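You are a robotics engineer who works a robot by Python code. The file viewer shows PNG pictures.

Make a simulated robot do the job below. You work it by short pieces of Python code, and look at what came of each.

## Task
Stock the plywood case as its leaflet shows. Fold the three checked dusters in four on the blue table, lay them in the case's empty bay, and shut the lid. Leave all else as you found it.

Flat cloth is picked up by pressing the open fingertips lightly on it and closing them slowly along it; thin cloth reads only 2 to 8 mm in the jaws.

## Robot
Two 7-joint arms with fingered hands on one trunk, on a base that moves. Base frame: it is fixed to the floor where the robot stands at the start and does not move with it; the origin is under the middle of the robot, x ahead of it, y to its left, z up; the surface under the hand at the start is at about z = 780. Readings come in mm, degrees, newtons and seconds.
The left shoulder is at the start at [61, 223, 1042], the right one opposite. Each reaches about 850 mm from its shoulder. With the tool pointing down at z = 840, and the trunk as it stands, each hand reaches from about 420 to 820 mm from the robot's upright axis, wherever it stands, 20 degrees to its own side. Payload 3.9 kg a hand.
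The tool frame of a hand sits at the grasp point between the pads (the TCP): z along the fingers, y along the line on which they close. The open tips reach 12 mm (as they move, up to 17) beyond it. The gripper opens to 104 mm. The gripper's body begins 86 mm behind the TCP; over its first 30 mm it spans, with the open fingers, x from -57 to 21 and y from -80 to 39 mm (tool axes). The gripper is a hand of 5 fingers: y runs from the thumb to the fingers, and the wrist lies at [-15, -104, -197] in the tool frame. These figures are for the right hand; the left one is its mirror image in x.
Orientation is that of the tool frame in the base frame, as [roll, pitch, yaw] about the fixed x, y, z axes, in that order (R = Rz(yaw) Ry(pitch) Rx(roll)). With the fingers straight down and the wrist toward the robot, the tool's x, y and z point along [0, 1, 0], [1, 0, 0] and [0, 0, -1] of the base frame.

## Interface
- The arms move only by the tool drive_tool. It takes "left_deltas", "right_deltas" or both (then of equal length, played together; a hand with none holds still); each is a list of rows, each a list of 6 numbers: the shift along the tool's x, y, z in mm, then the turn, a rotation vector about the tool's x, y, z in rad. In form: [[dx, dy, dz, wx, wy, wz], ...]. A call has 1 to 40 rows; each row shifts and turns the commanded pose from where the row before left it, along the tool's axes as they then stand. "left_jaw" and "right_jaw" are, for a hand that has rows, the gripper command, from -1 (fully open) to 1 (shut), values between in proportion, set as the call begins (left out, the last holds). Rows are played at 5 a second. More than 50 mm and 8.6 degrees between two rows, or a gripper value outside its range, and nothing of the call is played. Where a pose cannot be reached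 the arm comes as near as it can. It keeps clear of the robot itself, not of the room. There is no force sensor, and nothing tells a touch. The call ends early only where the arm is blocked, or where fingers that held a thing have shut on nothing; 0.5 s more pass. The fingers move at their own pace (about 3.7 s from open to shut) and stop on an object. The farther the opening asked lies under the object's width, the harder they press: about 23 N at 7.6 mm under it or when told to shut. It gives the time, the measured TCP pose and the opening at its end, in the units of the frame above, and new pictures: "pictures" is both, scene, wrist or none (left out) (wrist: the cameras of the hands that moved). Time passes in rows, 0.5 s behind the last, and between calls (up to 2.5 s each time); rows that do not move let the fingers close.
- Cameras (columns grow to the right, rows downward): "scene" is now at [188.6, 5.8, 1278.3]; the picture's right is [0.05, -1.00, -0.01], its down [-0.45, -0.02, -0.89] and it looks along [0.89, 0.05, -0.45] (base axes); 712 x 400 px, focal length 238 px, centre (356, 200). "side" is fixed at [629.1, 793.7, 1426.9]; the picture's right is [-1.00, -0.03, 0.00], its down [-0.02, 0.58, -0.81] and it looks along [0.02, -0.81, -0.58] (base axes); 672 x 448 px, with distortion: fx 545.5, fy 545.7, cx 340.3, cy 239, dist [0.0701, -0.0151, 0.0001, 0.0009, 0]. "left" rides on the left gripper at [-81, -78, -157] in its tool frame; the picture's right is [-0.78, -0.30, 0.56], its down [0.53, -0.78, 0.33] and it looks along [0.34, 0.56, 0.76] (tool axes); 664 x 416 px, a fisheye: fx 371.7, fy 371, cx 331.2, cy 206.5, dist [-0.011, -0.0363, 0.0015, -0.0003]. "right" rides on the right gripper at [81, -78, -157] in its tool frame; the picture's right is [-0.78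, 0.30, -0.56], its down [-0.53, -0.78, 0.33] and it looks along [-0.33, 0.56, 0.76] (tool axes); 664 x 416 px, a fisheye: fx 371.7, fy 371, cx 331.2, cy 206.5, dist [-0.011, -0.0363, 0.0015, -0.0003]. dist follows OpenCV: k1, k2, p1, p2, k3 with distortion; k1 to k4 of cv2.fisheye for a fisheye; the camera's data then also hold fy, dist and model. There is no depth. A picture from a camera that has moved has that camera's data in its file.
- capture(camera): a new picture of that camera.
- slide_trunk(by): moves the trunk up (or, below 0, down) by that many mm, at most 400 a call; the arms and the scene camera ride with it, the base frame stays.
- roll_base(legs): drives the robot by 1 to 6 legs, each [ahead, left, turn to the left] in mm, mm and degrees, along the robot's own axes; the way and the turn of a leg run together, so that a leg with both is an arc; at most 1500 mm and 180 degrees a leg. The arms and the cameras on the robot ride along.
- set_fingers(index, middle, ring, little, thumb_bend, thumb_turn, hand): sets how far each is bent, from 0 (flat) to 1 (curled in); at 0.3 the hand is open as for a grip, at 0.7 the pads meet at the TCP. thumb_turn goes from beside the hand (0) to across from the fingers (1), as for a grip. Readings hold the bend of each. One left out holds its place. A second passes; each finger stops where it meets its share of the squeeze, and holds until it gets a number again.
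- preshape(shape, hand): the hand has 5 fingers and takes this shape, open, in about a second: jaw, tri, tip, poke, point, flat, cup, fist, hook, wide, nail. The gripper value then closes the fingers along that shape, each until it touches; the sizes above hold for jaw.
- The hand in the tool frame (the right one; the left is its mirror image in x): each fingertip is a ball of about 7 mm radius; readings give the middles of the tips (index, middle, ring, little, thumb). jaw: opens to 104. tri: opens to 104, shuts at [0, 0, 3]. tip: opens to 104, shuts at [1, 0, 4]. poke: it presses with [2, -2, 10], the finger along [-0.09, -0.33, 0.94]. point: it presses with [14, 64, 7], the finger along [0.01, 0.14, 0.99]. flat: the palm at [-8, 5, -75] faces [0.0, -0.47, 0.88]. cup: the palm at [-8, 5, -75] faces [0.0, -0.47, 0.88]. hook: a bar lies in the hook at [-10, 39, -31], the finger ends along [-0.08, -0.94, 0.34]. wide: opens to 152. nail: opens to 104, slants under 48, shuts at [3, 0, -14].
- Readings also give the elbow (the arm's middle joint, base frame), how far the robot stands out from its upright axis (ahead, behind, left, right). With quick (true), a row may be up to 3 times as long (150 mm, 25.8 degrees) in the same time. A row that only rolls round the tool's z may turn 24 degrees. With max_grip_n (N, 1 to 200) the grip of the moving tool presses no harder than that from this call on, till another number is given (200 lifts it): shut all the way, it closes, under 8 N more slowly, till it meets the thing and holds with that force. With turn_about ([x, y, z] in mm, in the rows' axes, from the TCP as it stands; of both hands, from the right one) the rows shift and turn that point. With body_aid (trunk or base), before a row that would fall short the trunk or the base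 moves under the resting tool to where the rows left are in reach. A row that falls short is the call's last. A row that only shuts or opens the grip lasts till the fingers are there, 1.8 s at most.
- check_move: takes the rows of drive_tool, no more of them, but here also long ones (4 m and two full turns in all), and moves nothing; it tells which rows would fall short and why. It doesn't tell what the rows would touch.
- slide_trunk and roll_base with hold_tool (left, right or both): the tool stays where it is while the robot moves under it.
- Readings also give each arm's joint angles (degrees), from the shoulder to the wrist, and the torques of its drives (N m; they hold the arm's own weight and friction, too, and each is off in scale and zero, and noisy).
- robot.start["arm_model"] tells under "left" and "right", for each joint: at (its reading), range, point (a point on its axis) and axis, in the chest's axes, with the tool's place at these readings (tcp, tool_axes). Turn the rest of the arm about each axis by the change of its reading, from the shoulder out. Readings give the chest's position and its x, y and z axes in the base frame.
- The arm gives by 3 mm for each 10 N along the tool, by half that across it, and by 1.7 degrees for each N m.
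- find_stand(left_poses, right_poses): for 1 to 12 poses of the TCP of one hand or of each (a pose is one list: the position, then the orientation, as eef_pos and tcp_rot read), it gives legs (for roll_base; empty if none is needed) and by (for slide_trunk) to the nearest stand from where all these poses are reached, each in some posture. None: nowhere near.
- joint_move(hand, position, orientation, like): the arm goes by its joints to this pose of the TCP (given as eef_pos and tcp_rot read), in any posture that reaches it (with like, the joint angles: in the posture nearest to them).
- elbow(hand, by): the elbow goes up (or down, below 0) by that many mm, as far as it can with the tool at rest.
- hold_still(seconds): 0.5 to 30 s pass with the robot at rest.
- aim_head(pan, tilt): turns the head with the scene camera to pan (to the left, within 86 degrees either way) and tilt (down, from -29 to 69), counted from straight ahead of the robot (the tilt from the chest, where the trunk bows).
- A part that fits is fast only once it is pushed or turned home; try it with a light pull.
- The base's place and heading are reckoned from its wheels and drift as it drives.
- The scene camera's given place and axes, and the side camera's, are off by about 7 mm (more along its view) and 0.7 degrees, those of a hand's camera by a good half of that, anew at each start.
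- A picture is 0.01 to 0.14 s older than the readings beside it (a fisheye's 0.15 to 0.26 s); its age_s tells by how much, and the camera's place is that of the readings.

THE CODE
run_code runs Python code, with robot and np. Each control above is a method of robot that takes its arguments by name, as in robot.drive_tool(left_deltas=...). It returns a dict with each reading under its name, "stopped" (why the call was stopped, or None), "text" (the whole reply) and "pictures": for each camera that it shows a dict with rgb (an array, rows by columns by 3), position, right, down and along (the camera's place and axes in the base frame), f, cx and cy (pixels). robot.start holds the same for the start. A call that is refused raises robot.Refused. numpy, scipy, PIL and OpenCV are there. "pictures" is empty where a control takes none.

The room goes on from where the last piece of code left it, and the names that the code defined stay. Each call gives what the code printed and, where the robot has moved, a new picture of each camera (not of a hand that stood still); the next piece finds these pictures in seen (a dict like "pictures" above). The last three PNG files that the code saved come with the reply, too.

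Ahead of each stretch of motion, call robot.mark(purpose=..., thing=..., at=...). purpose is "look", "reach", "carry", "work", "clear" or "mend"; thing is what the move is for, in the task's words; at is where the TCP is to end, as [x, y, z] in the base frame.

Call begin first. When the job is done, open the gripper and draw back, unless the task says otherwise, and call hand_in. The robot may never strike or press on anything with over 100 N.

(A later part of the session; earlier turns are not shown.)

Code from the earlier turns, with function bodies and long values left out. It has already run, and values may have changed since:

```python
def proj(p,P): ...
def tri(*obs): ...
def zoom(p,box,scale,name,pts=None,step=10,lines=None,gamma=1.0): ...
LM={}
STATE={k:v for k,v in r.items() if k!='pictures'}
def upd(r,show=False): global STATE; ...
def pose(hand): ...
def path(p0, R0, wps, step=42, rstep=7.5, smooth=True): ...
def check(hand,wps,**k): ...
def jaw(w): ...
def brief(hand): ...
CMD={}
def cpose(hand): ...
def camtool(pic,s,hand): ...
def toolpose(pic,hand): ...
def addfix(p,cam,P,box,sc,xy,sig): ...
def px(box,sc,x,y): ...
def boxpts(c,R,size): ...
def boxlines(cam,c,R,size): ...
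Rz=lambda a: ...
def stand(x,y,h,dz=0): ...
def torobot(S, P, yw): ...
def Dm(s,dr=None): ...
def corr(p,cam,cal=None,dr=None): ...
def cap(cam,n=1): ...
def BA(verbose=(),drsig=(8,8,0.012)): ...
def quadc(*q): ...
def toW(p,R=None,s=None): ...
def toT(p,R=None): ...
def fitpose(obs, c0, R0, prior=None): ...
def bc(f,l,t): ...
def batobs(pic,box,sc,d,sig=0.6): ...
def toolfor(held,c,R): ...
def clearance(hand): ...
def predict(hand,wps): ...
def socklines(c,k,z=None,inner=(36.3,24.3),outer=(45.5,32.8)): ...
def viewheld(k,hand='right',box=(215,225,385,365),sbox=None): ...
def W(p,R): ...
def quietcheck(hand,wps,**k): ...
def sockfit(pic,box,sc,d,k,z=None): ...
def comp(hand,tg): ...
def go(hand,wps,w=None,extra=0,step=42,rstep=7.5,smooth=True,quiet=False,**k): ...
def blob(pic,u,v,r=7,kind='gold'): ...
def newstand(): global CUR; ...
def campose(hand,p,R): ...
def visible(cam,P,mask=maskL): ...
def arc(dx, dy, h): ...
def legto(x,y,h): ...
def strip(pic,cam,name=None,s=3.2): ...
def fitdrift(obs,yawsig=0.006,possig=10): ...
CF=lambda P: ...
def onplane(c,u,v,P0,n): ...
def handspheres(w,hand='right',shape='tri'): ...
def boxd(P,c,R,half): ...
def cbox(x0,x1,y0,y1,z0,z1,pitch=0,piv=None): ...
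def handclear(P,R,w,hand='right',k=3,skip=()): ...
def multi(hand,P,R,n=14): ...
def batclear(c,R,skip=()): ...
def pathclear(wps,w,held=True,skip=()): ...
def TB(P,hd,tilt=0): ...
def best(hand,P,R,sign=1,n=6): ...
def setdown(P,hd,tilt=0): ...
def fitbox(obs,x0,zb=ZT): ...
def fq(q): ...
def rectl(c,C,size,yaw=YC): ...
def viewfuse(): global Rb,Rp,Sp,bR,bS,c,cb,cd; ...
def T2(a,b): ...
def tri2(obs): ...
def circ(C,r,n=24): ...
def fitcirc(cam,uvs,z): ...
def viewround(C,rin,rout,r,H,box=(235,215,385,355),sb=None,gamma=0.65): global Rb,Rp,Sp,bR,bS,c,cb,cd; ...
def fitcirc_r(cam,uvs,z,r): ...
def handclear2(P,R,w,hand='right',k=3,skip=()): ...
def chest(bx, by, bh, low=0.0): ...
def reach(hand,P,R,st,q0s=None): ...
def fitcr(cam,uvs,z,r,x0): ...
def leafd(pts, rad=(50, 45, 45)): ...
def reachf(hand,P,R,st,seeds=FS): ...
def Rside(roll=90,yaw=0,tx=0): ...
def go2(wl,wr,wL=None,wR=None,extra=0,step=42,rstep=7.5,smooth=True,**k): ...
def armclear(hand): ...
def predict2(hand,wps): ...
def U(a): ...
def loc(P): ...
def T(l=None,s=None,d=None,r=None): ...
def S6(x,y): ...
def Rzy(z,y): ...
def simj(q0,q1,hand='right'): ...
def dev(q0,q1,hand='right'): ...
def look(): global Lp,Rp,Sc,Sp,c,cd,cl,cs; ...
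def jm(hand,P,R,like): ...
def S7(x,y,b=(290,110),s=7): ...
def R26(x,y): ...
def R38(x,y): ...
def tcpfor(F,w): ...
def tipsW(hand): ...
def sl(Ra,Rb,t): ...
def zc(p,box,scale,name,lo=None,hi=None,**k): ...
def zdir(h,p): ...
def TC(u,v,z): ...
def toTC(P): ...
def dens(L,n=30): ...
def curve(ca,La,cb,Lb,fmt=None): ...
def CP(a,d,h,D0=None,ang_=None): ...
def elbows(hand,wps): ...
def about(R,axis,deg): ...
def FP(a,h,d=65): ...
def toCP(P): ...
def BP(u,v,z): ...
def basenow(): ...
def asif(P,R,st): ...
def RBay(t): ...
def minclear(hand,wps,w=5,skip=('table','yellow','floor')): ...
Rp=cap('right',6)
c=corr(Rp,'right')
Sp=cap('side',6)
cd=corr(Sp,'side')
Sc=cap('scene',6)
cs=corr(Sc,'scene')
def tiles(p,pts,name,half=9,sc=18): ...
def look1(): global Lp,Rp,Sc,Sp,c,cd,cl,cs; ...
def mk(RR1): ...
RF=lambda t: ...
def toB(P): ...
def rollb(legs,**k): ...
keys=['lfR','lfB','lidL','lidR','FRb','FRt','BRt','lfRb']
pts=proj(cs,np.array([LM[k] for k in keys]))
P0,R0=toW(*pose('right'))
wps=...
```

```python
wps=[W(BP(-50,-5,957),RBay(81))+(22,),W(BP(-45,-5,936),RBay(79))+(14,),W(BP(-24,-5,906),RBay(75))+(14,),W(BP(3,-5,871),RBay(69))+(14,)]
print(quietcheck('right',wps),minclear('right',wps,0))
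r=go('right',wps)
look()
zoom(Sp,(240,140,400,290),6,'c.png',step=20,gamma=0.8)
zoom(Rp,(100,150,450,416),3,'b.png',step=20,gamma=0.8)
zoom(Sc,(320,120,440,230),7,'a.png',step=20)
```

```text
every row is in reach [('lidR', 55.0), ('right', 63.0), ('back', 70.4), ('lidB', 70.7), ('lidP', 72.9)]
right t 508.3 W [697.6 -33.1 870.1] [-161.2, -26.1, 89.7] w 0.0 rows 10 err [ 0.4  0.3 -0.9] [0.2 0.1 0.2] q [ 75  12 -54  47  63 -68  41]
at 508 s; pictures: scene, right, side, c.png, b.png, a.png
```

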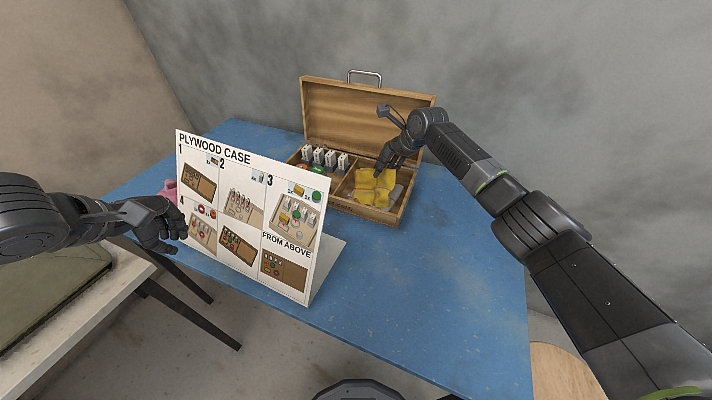

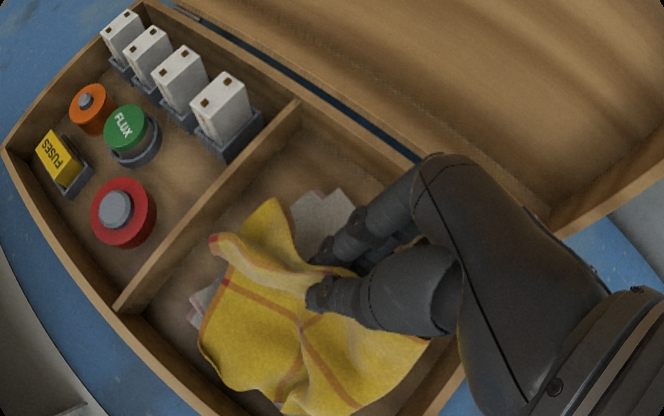

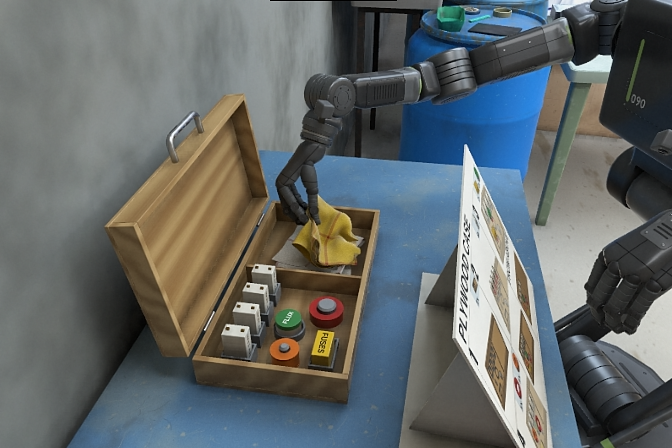

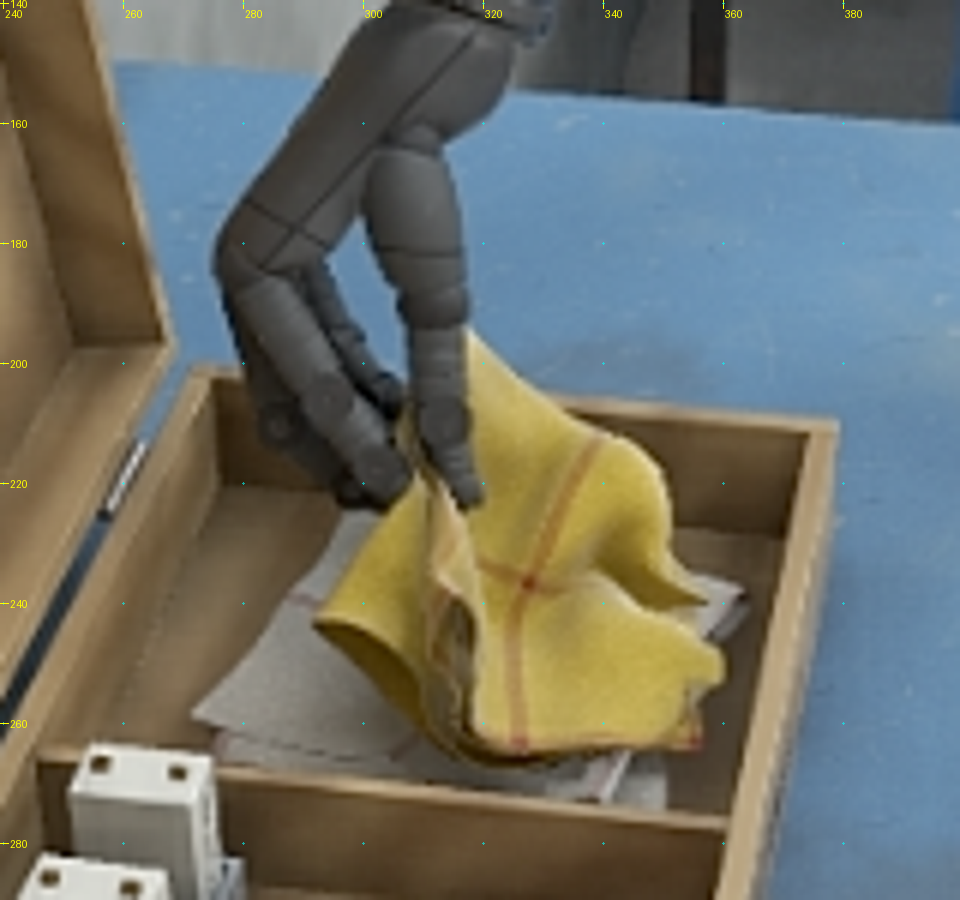

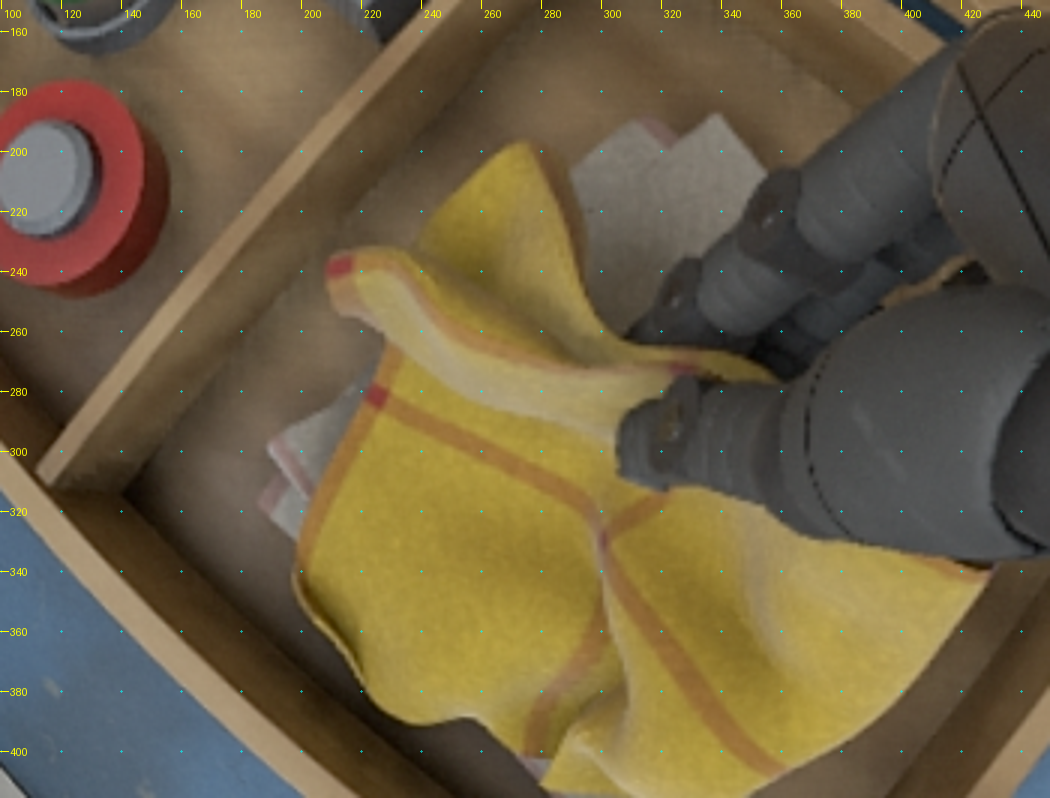

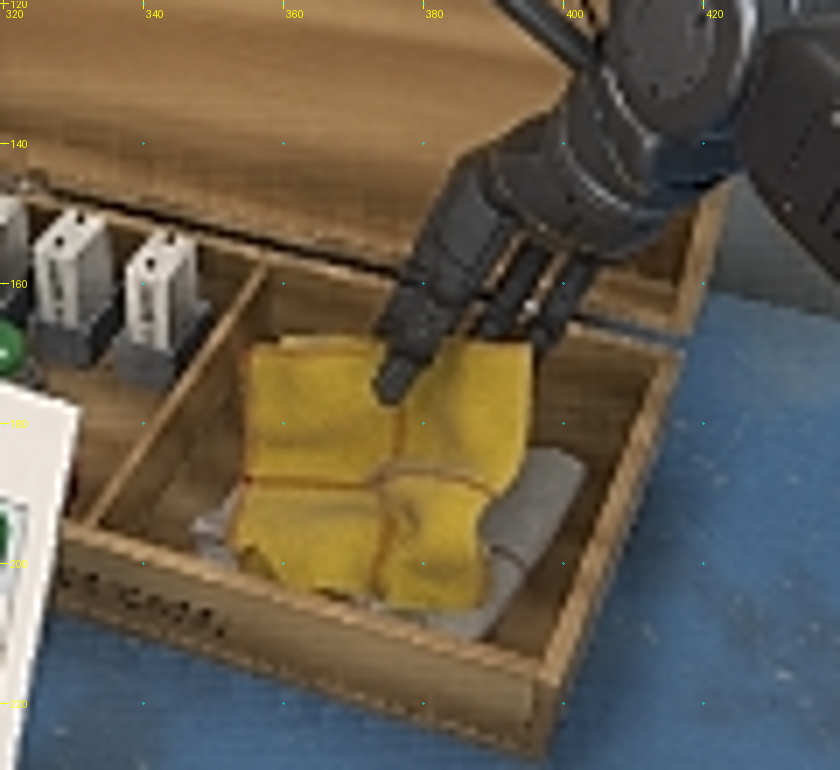

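```python
wps=[W(BP(28,-7,846),RBay(64))+(12,),W(BP(41,-8,828),RBay(58))+(9,)]
print(quietcheck('right',wps),minclear('right',wps,15))
r=go('right',wps)
look()
zoom(Sp,(240,160,400,290),7,'c.png',step=20,gamma=0.8)
zoom(Rp,(100,150,450,416),3,'b.png',step=20,gamma=0.8)
zoom(Sc,(320,130,440,230),8,'a.png',step=20)
```

```text
every row is in reach [('back', 15.4), ('lidB', 24.5), ('lidR', 28.0), ('right', 37.5), ('lidP', 42.1)]
right t 509.9 W [734.9 -41.9 826.7] [-173.0, -23.4, 94.8] w 0.0 rows 6 err [ 0.4 -0.3 -1.3] [ 0.3 -0.1  0.1] q [ 72  11 -56  42  57 -54  36]
at 510 s; pictures: scene, right, side, c.png, b.png, a.png
```

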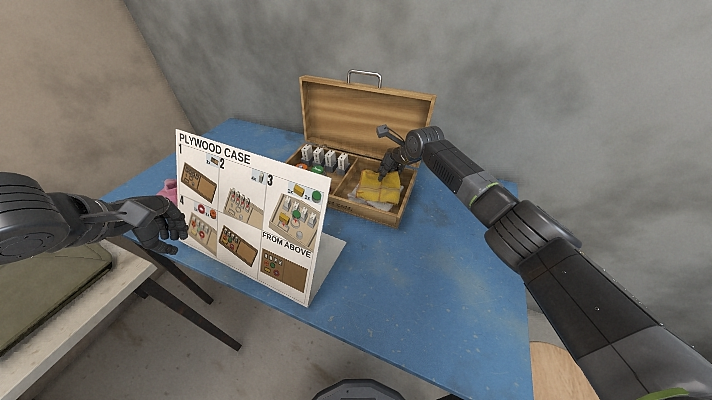

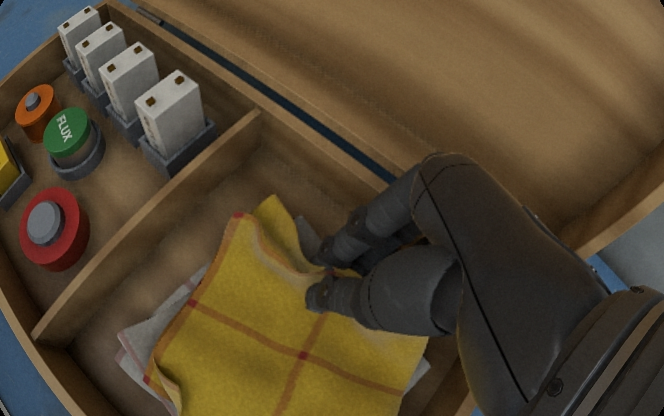

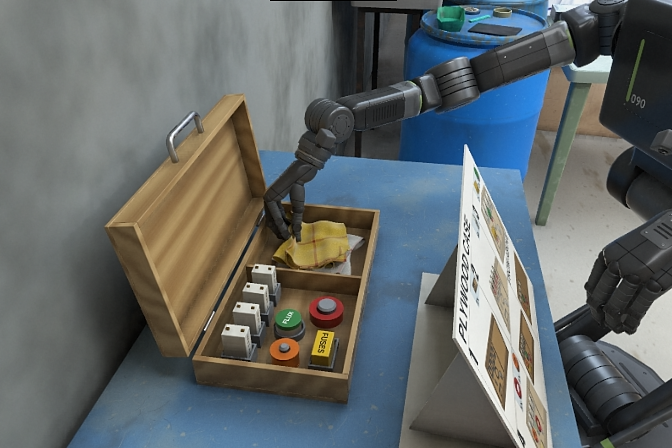

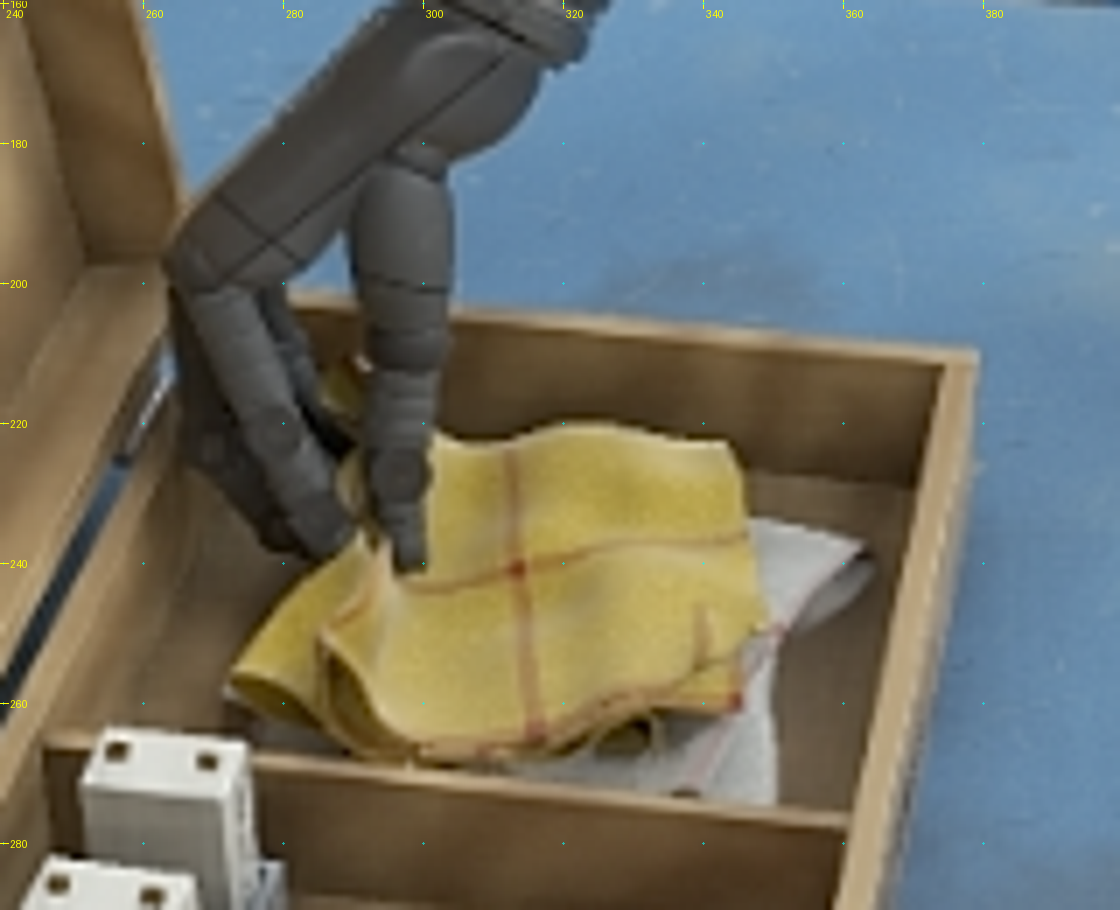

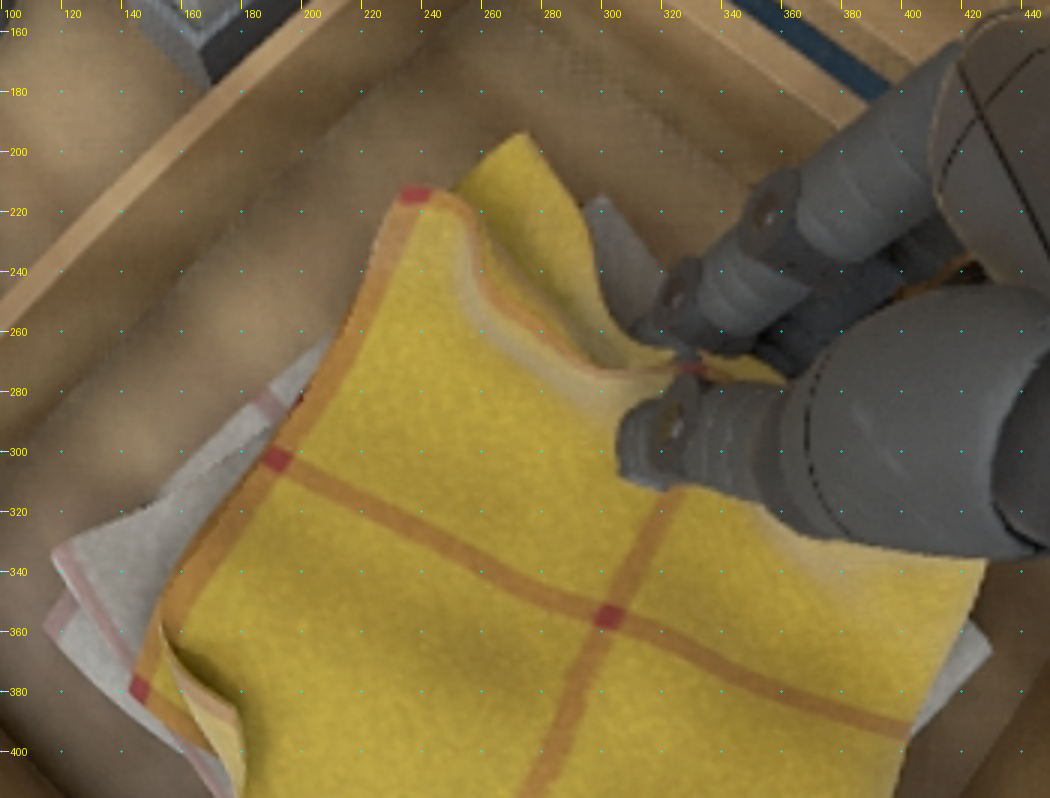

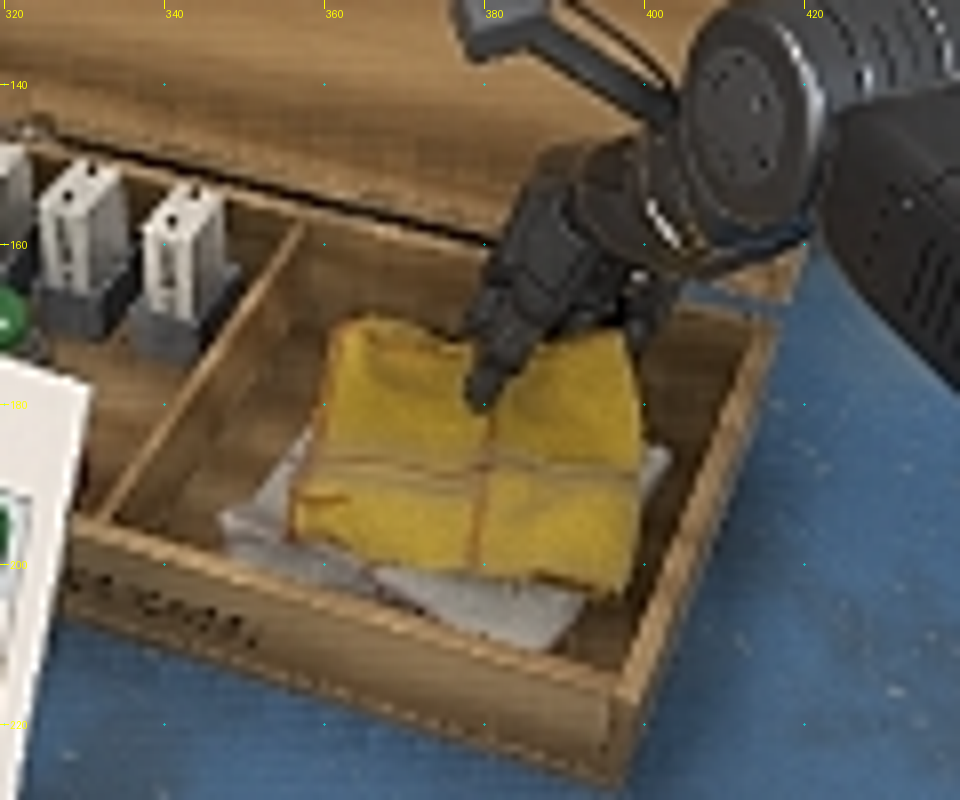

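```python
w1=[W(BP(44,-8,830),RBay(56))]
w2=[W(BP(58,-8,838),RBay(46))+(10,),W(BP(64,-10,868),RBay(40))+(16,),W(BP(35,-45,945),RBay(35))]
print(quietcheck('right',w1+w2),minclear('right',w1+w2,15))
robot.mark(purpose='clear',thing='yellow duster',at=list(map(float,w2[-1][0])))
r=go('right',w1,w=15,extra=3)
look1()
zoom(Sp,(240,160,400,290),7,'c.png',step=20,gamma=0.8)
zoom(Rp,(100,150,450,416),3,'b.png',step=20,gamma=0.8)
print(np.array([toB(t) for t in tipsW('right')]).round(1))
```

```text
every row is in reach [('back', 14.1), ('lidB', 20.7), ('lidR', 28.0), ('lidP', 41.8), ('right', 42.4)]
right t 511.0 W [737.7 -42.4 828.6] [-175.2, -23.1, 95.7] w 14.6 rows 4 err [ 0.3 -0.3 -1.4] [ 0.2  0.1 -0. ] q [ 72  12 -56  44  55 -53  38]
[[ 55.6   4.2 826.5]
 [ 59.9 -11.7 819.5]
 [ 66.3 -28.7 816.7]
 [ 73.3 -43.9 821.5]
 [ 28.8 -12.3 826.1]]
at 511 s; pictures: scene, right, side, c.png, b.png
```

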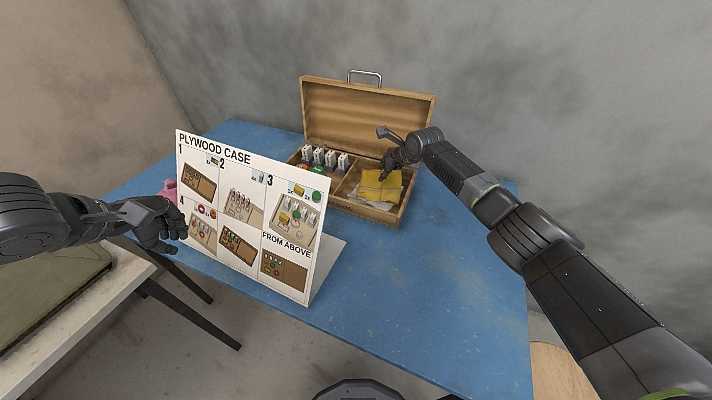

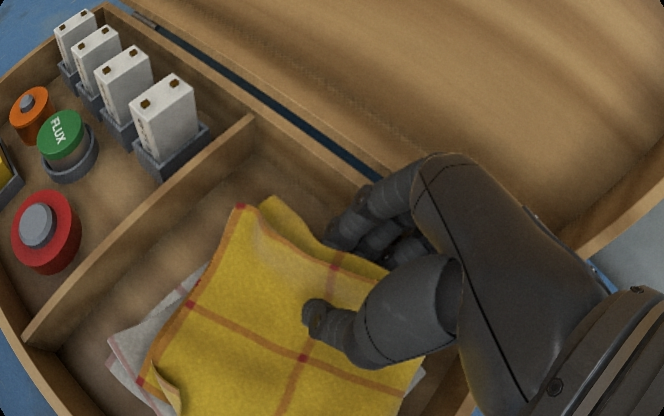

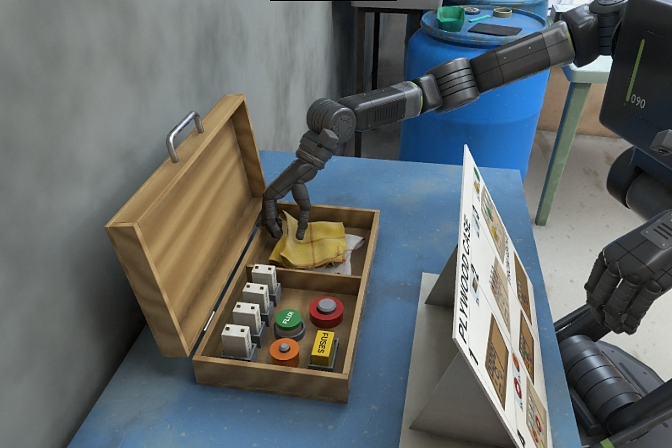

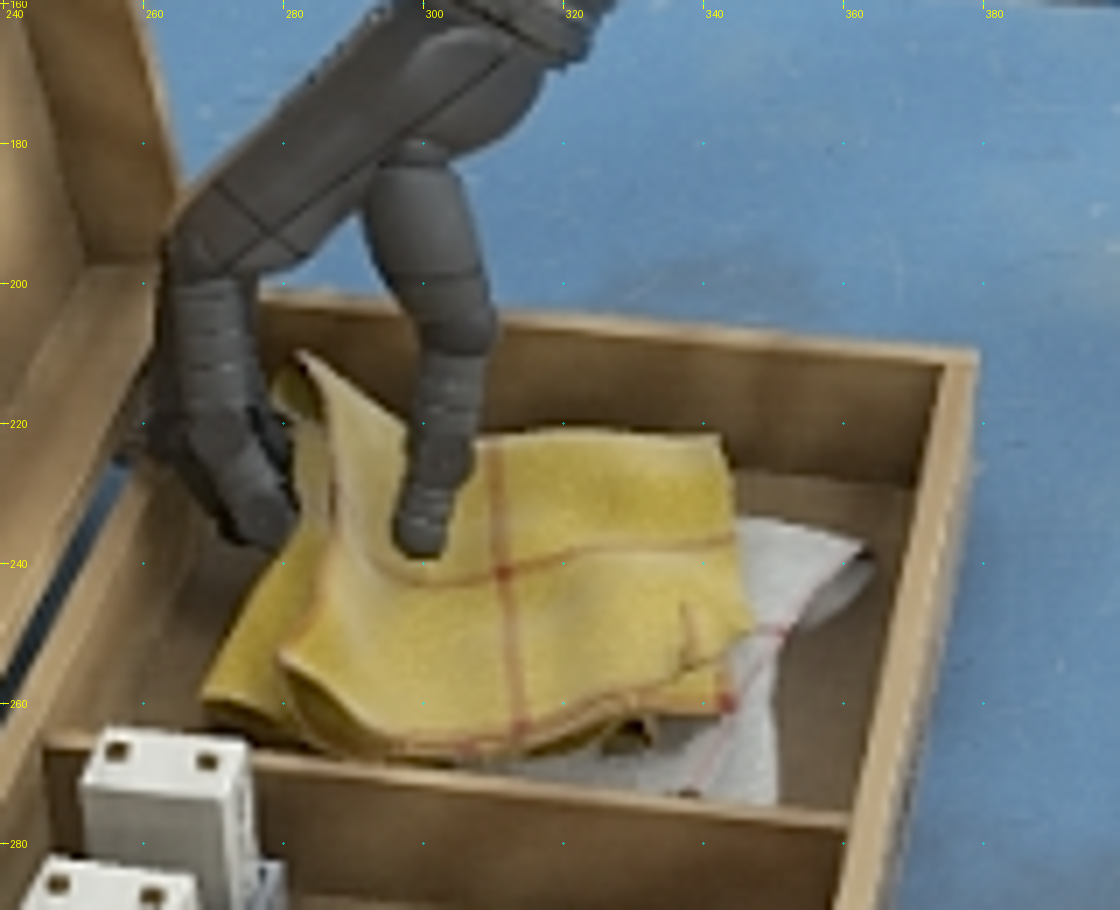

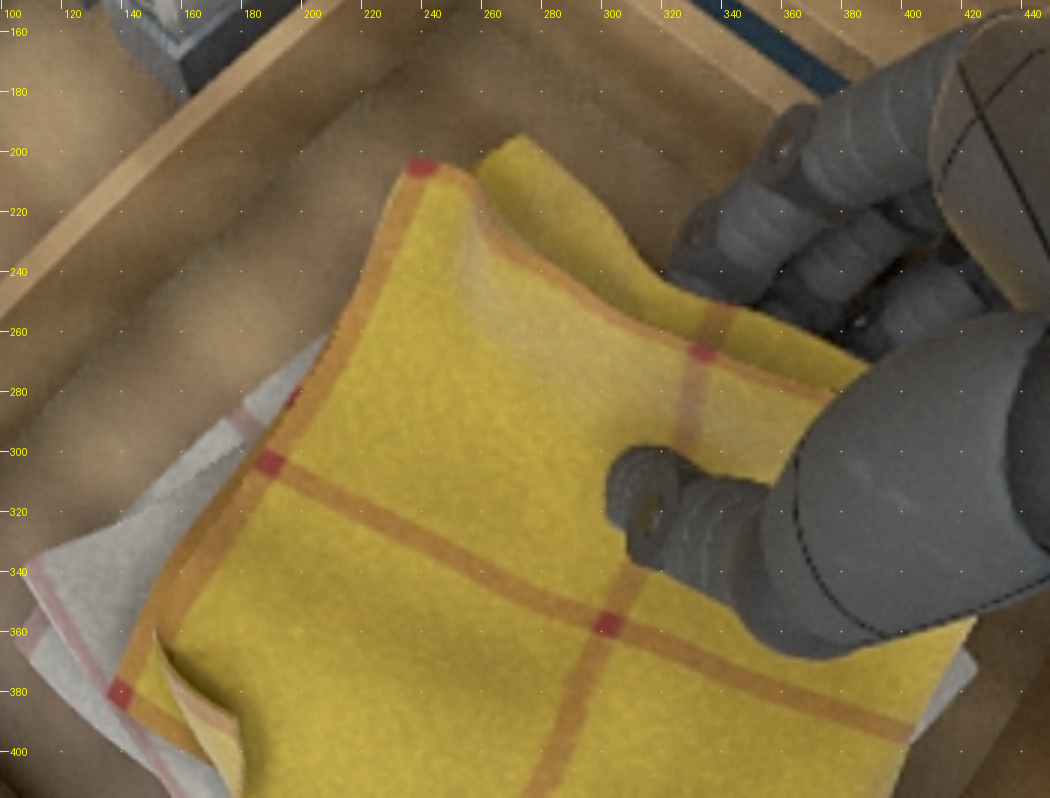

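```python
r=go('right',w2)
look()
zoom(Sp,(240,160,400,290),7,'c.png',step=20,gamma=0.8)
zoom(Rp,(60,150,450,416),3,'b.png',step=20,gamma=0.8)
zoom(Sc,(320,130,440,230),8,'a.png',step=20)
```

```text
right t 512.9 W [724.2 -77.4 943.9] [163.9, -15.7, 102.6] w 14.4 rows 6 err [ 0.9  0.  -1.1] [ 0.2 -0.   0.1] q [ 72  28 -58  80  36 -59  56]
at 513 s; pictures: scene, right, side, c.png, b.png, a.png
```

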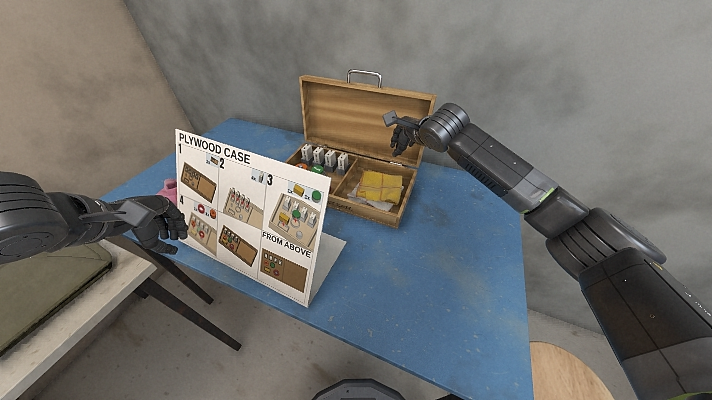

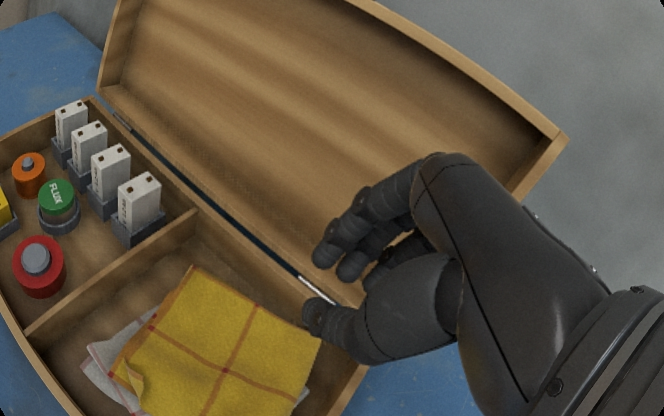

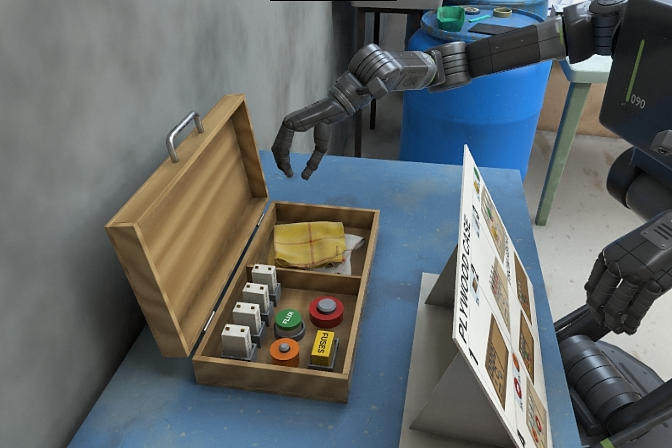

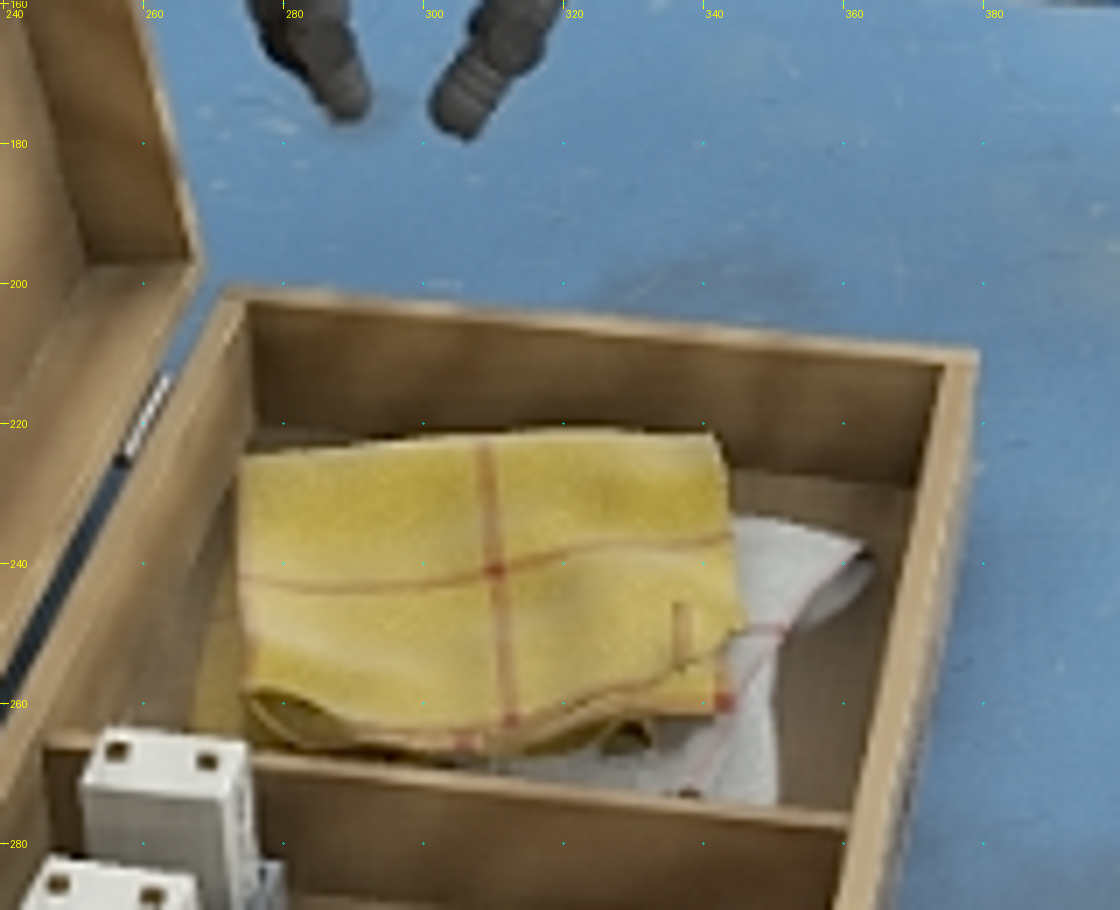

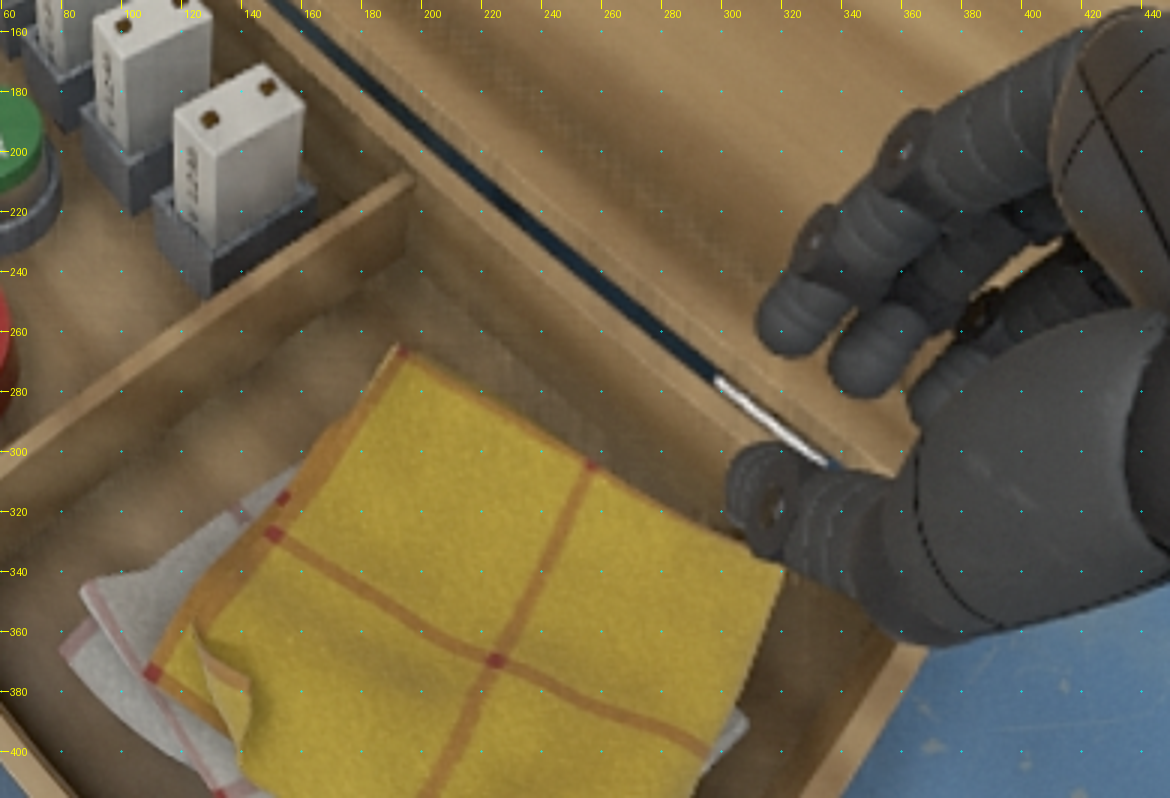

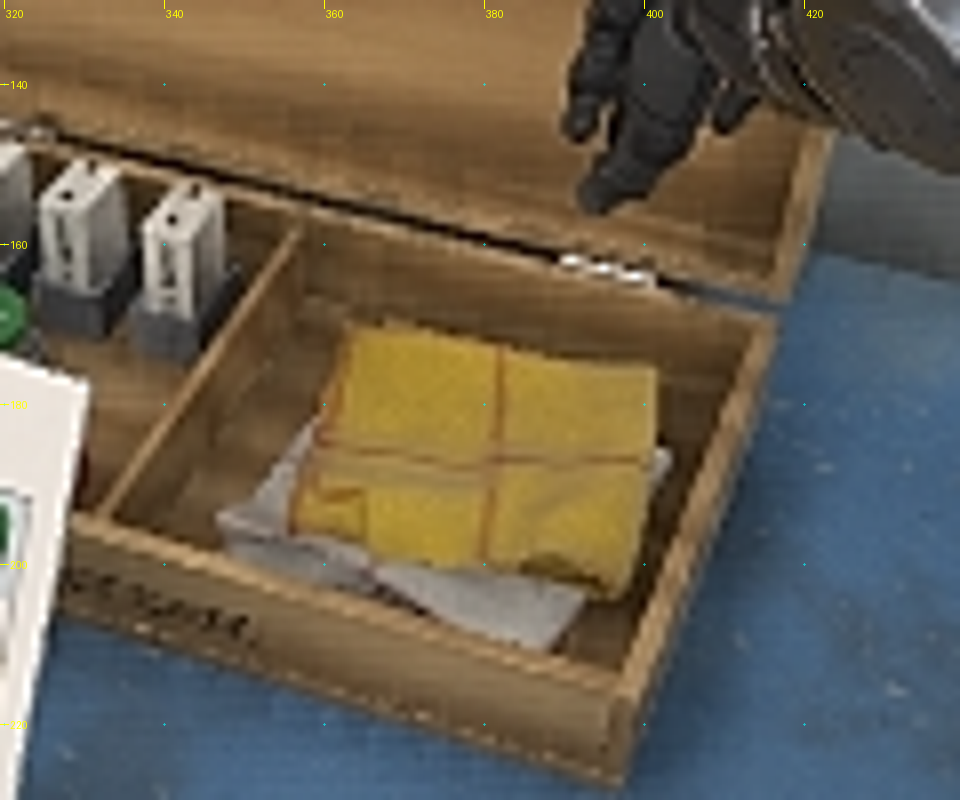

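```python
for n,obs in [('centre',[(cd,310.5,241),(c,225,370)]),('ear tip',[(cd,337,246),(c,142,378),(cs,365,190.5)]),('ear base L',[(cd,337,254),(c,124,359)]),('corner red',[(cd,343,259.5),(c,110,374)]),('farL',[(cd,275,259),(c,193,267)]),('farR',[(cd,274,225.5),(c,320,339),(cs,401.5,175.5)]),('nearR',[(cd,341.5,221.5),(cs,398,201)]),('midL',[(cd,312.5,262.5),(c,150.5,327.5)]),('nearmid',[(cd,343.5,236.5),(cs,380,200)])]:
    X,e=tri(*obs); print(n,toB(X).round(0),e)
zoom(Sp,(305,230,360,280),18,'c.png',step=10,gamma=0.8)
zoom(Rp,(90,330,180,416),10,'b.png',step=10,gamma=0.7)
zoom(Sc,(345,175,405,215),16,'a.png',step=10,gamma=0.7)
```

```text
centre [ 12. -23. 806.] [[0.1, 0.1], [0.2, -0.3]]
ear tip [-46.  13. 829.] [[-0.0, -0.5], [0.4, -1.4], [-0.1, 0.5]]
ear base L [-48.  32. 825.] [[-0.8, -0.2], [-1.3, 1.4]]
corner red [-62.  34. 815.] [[0.4, 0.1], [0.6, -0.7]]
farL [ 59.  57. 818.] [[0.4, 0.2], [0.6, -0.6]]
farR [ 96. -67. 804.] [[0.1, -0.2], [-0.4, -1.3], [0.2, 0.3]]
nearR [-37. -89. 815.] [[-0.5, -0.6], [-0.3, 0.4]]
midL [ -7.  43. 808.] [[0.3, 0.1], [0.4, -0.5]]
nearmid [-50. -38. 814.] [[0.0, 0.1], [0.0, -0.0]]
at 513 s; pictures: c.png, b.png, a.png
```

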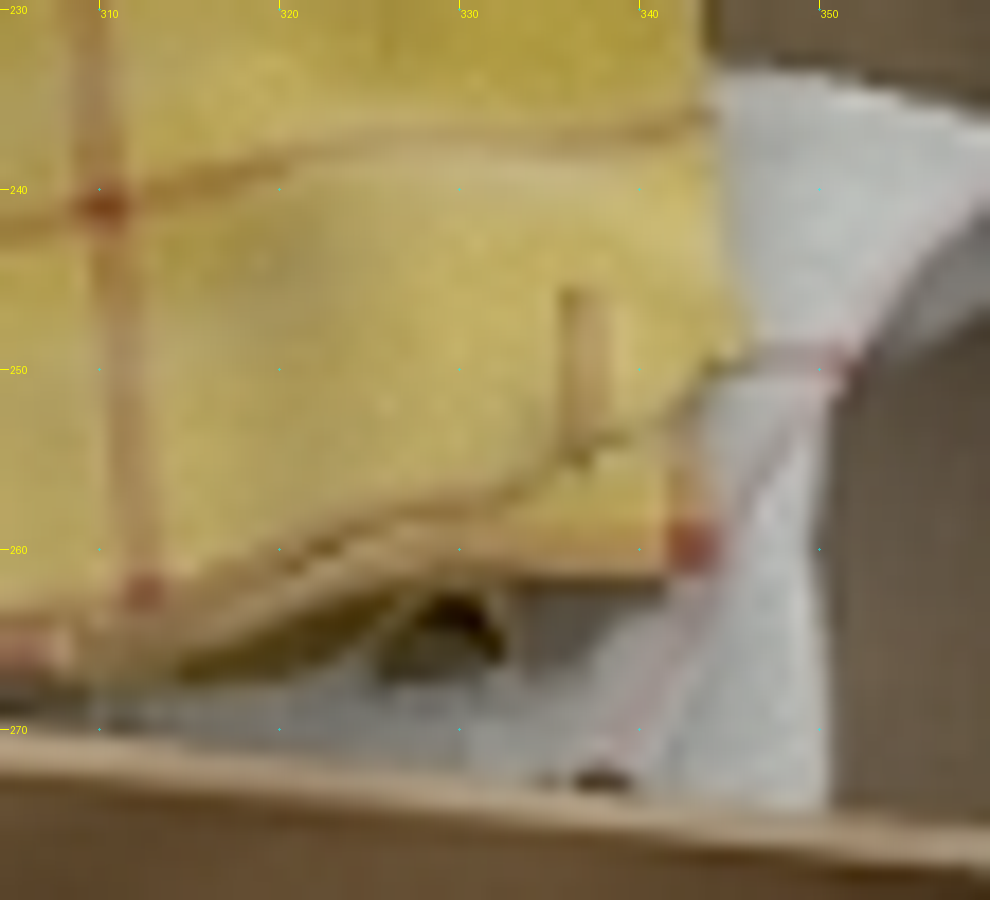

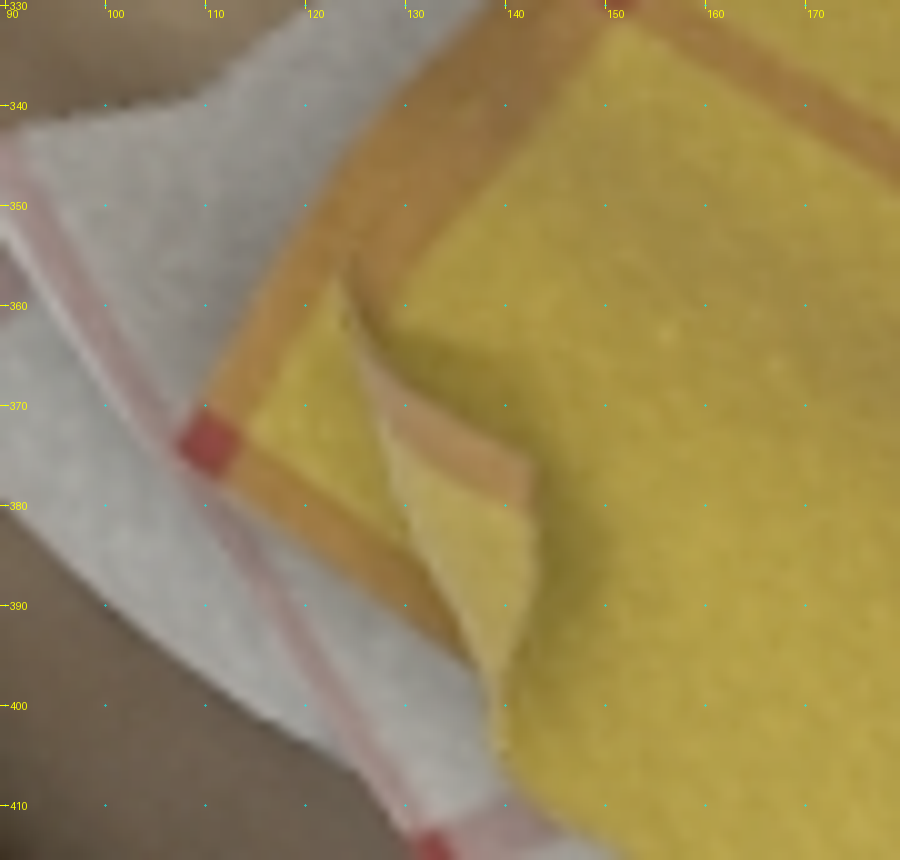

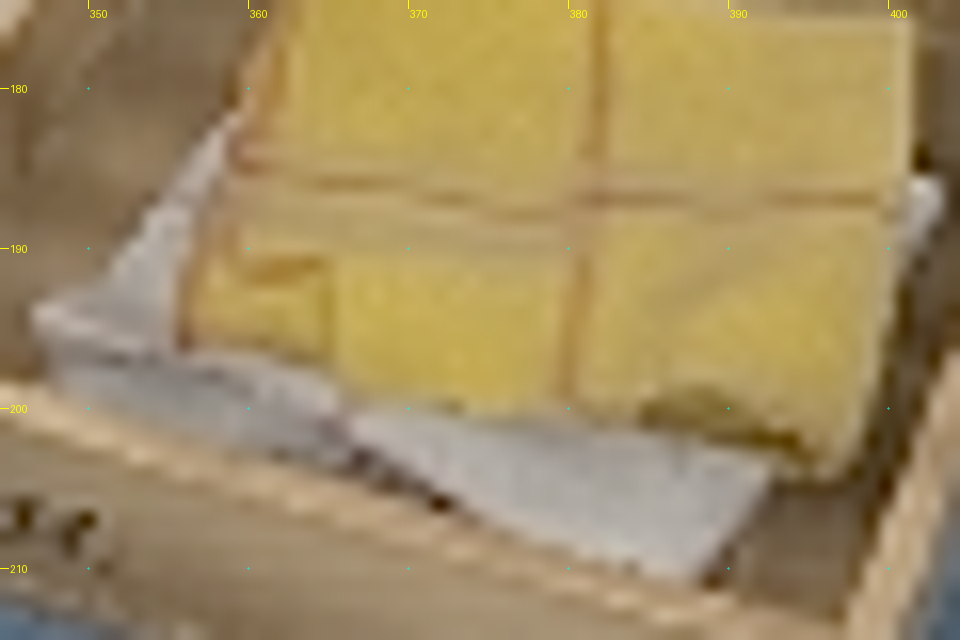

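```python
Rs_=RBay(27); tt=np.array(STATE['right_fingertips'][4]); 
T=lambda u,v,z: W(BP(u,v,z)-Rs_@tt,Rs_)
print([(Rs_@(np.array(t)-tt)).round(0) for t in STATE['right_fingertips']])
wps=[T(-12,-14,860),T(-29,0,827)+(16,),T(-50,18,828)+(9,),T(-68,35,828)+(9,),T(-70,30,860)+(16,),W(BP(-75,-60,930),RBay(22))]
print(quietcheck('right',wps),minclear('right',wps,15))
robot.mark(purpose='mend',thing='yellow duster',at=list(map(float,wps[3][0])))
r=go('right',wps)
look()
zoom(Sp,(260,200,380,290),9,'c.png',step=20,gamma=0.8)
zoom(Rp,(100,150,450,416),3,'b.png',step=20,gamma=0.8)
zoom(Sc,(330,150,430,230),10,'a.png',step=20)
```

```text
[array([26., 11., 13.]), array([30., -4.,  9.]), array([ 35., -22.,  10.]), array([ 36., -37.,  18.]), array([0., 0., 0.])]
every row is in reach [('leaf', 13.0), ('front', 17.9), ('div', 46.3), ('right', 63.8), ('lidR', 70.9)]
right t 516.7 W [613.  -76.6 929. ] [151.5, -10.0, 105.6] w 14.4 rows 16 err [ 0.7  0.2 -1. ] [-0.1 -0.1 -0.2] q [ 59  34 -61 111   9 -70  72]
at 517 s; pictures: scene, right, side, c.png, b.png, a.png
```

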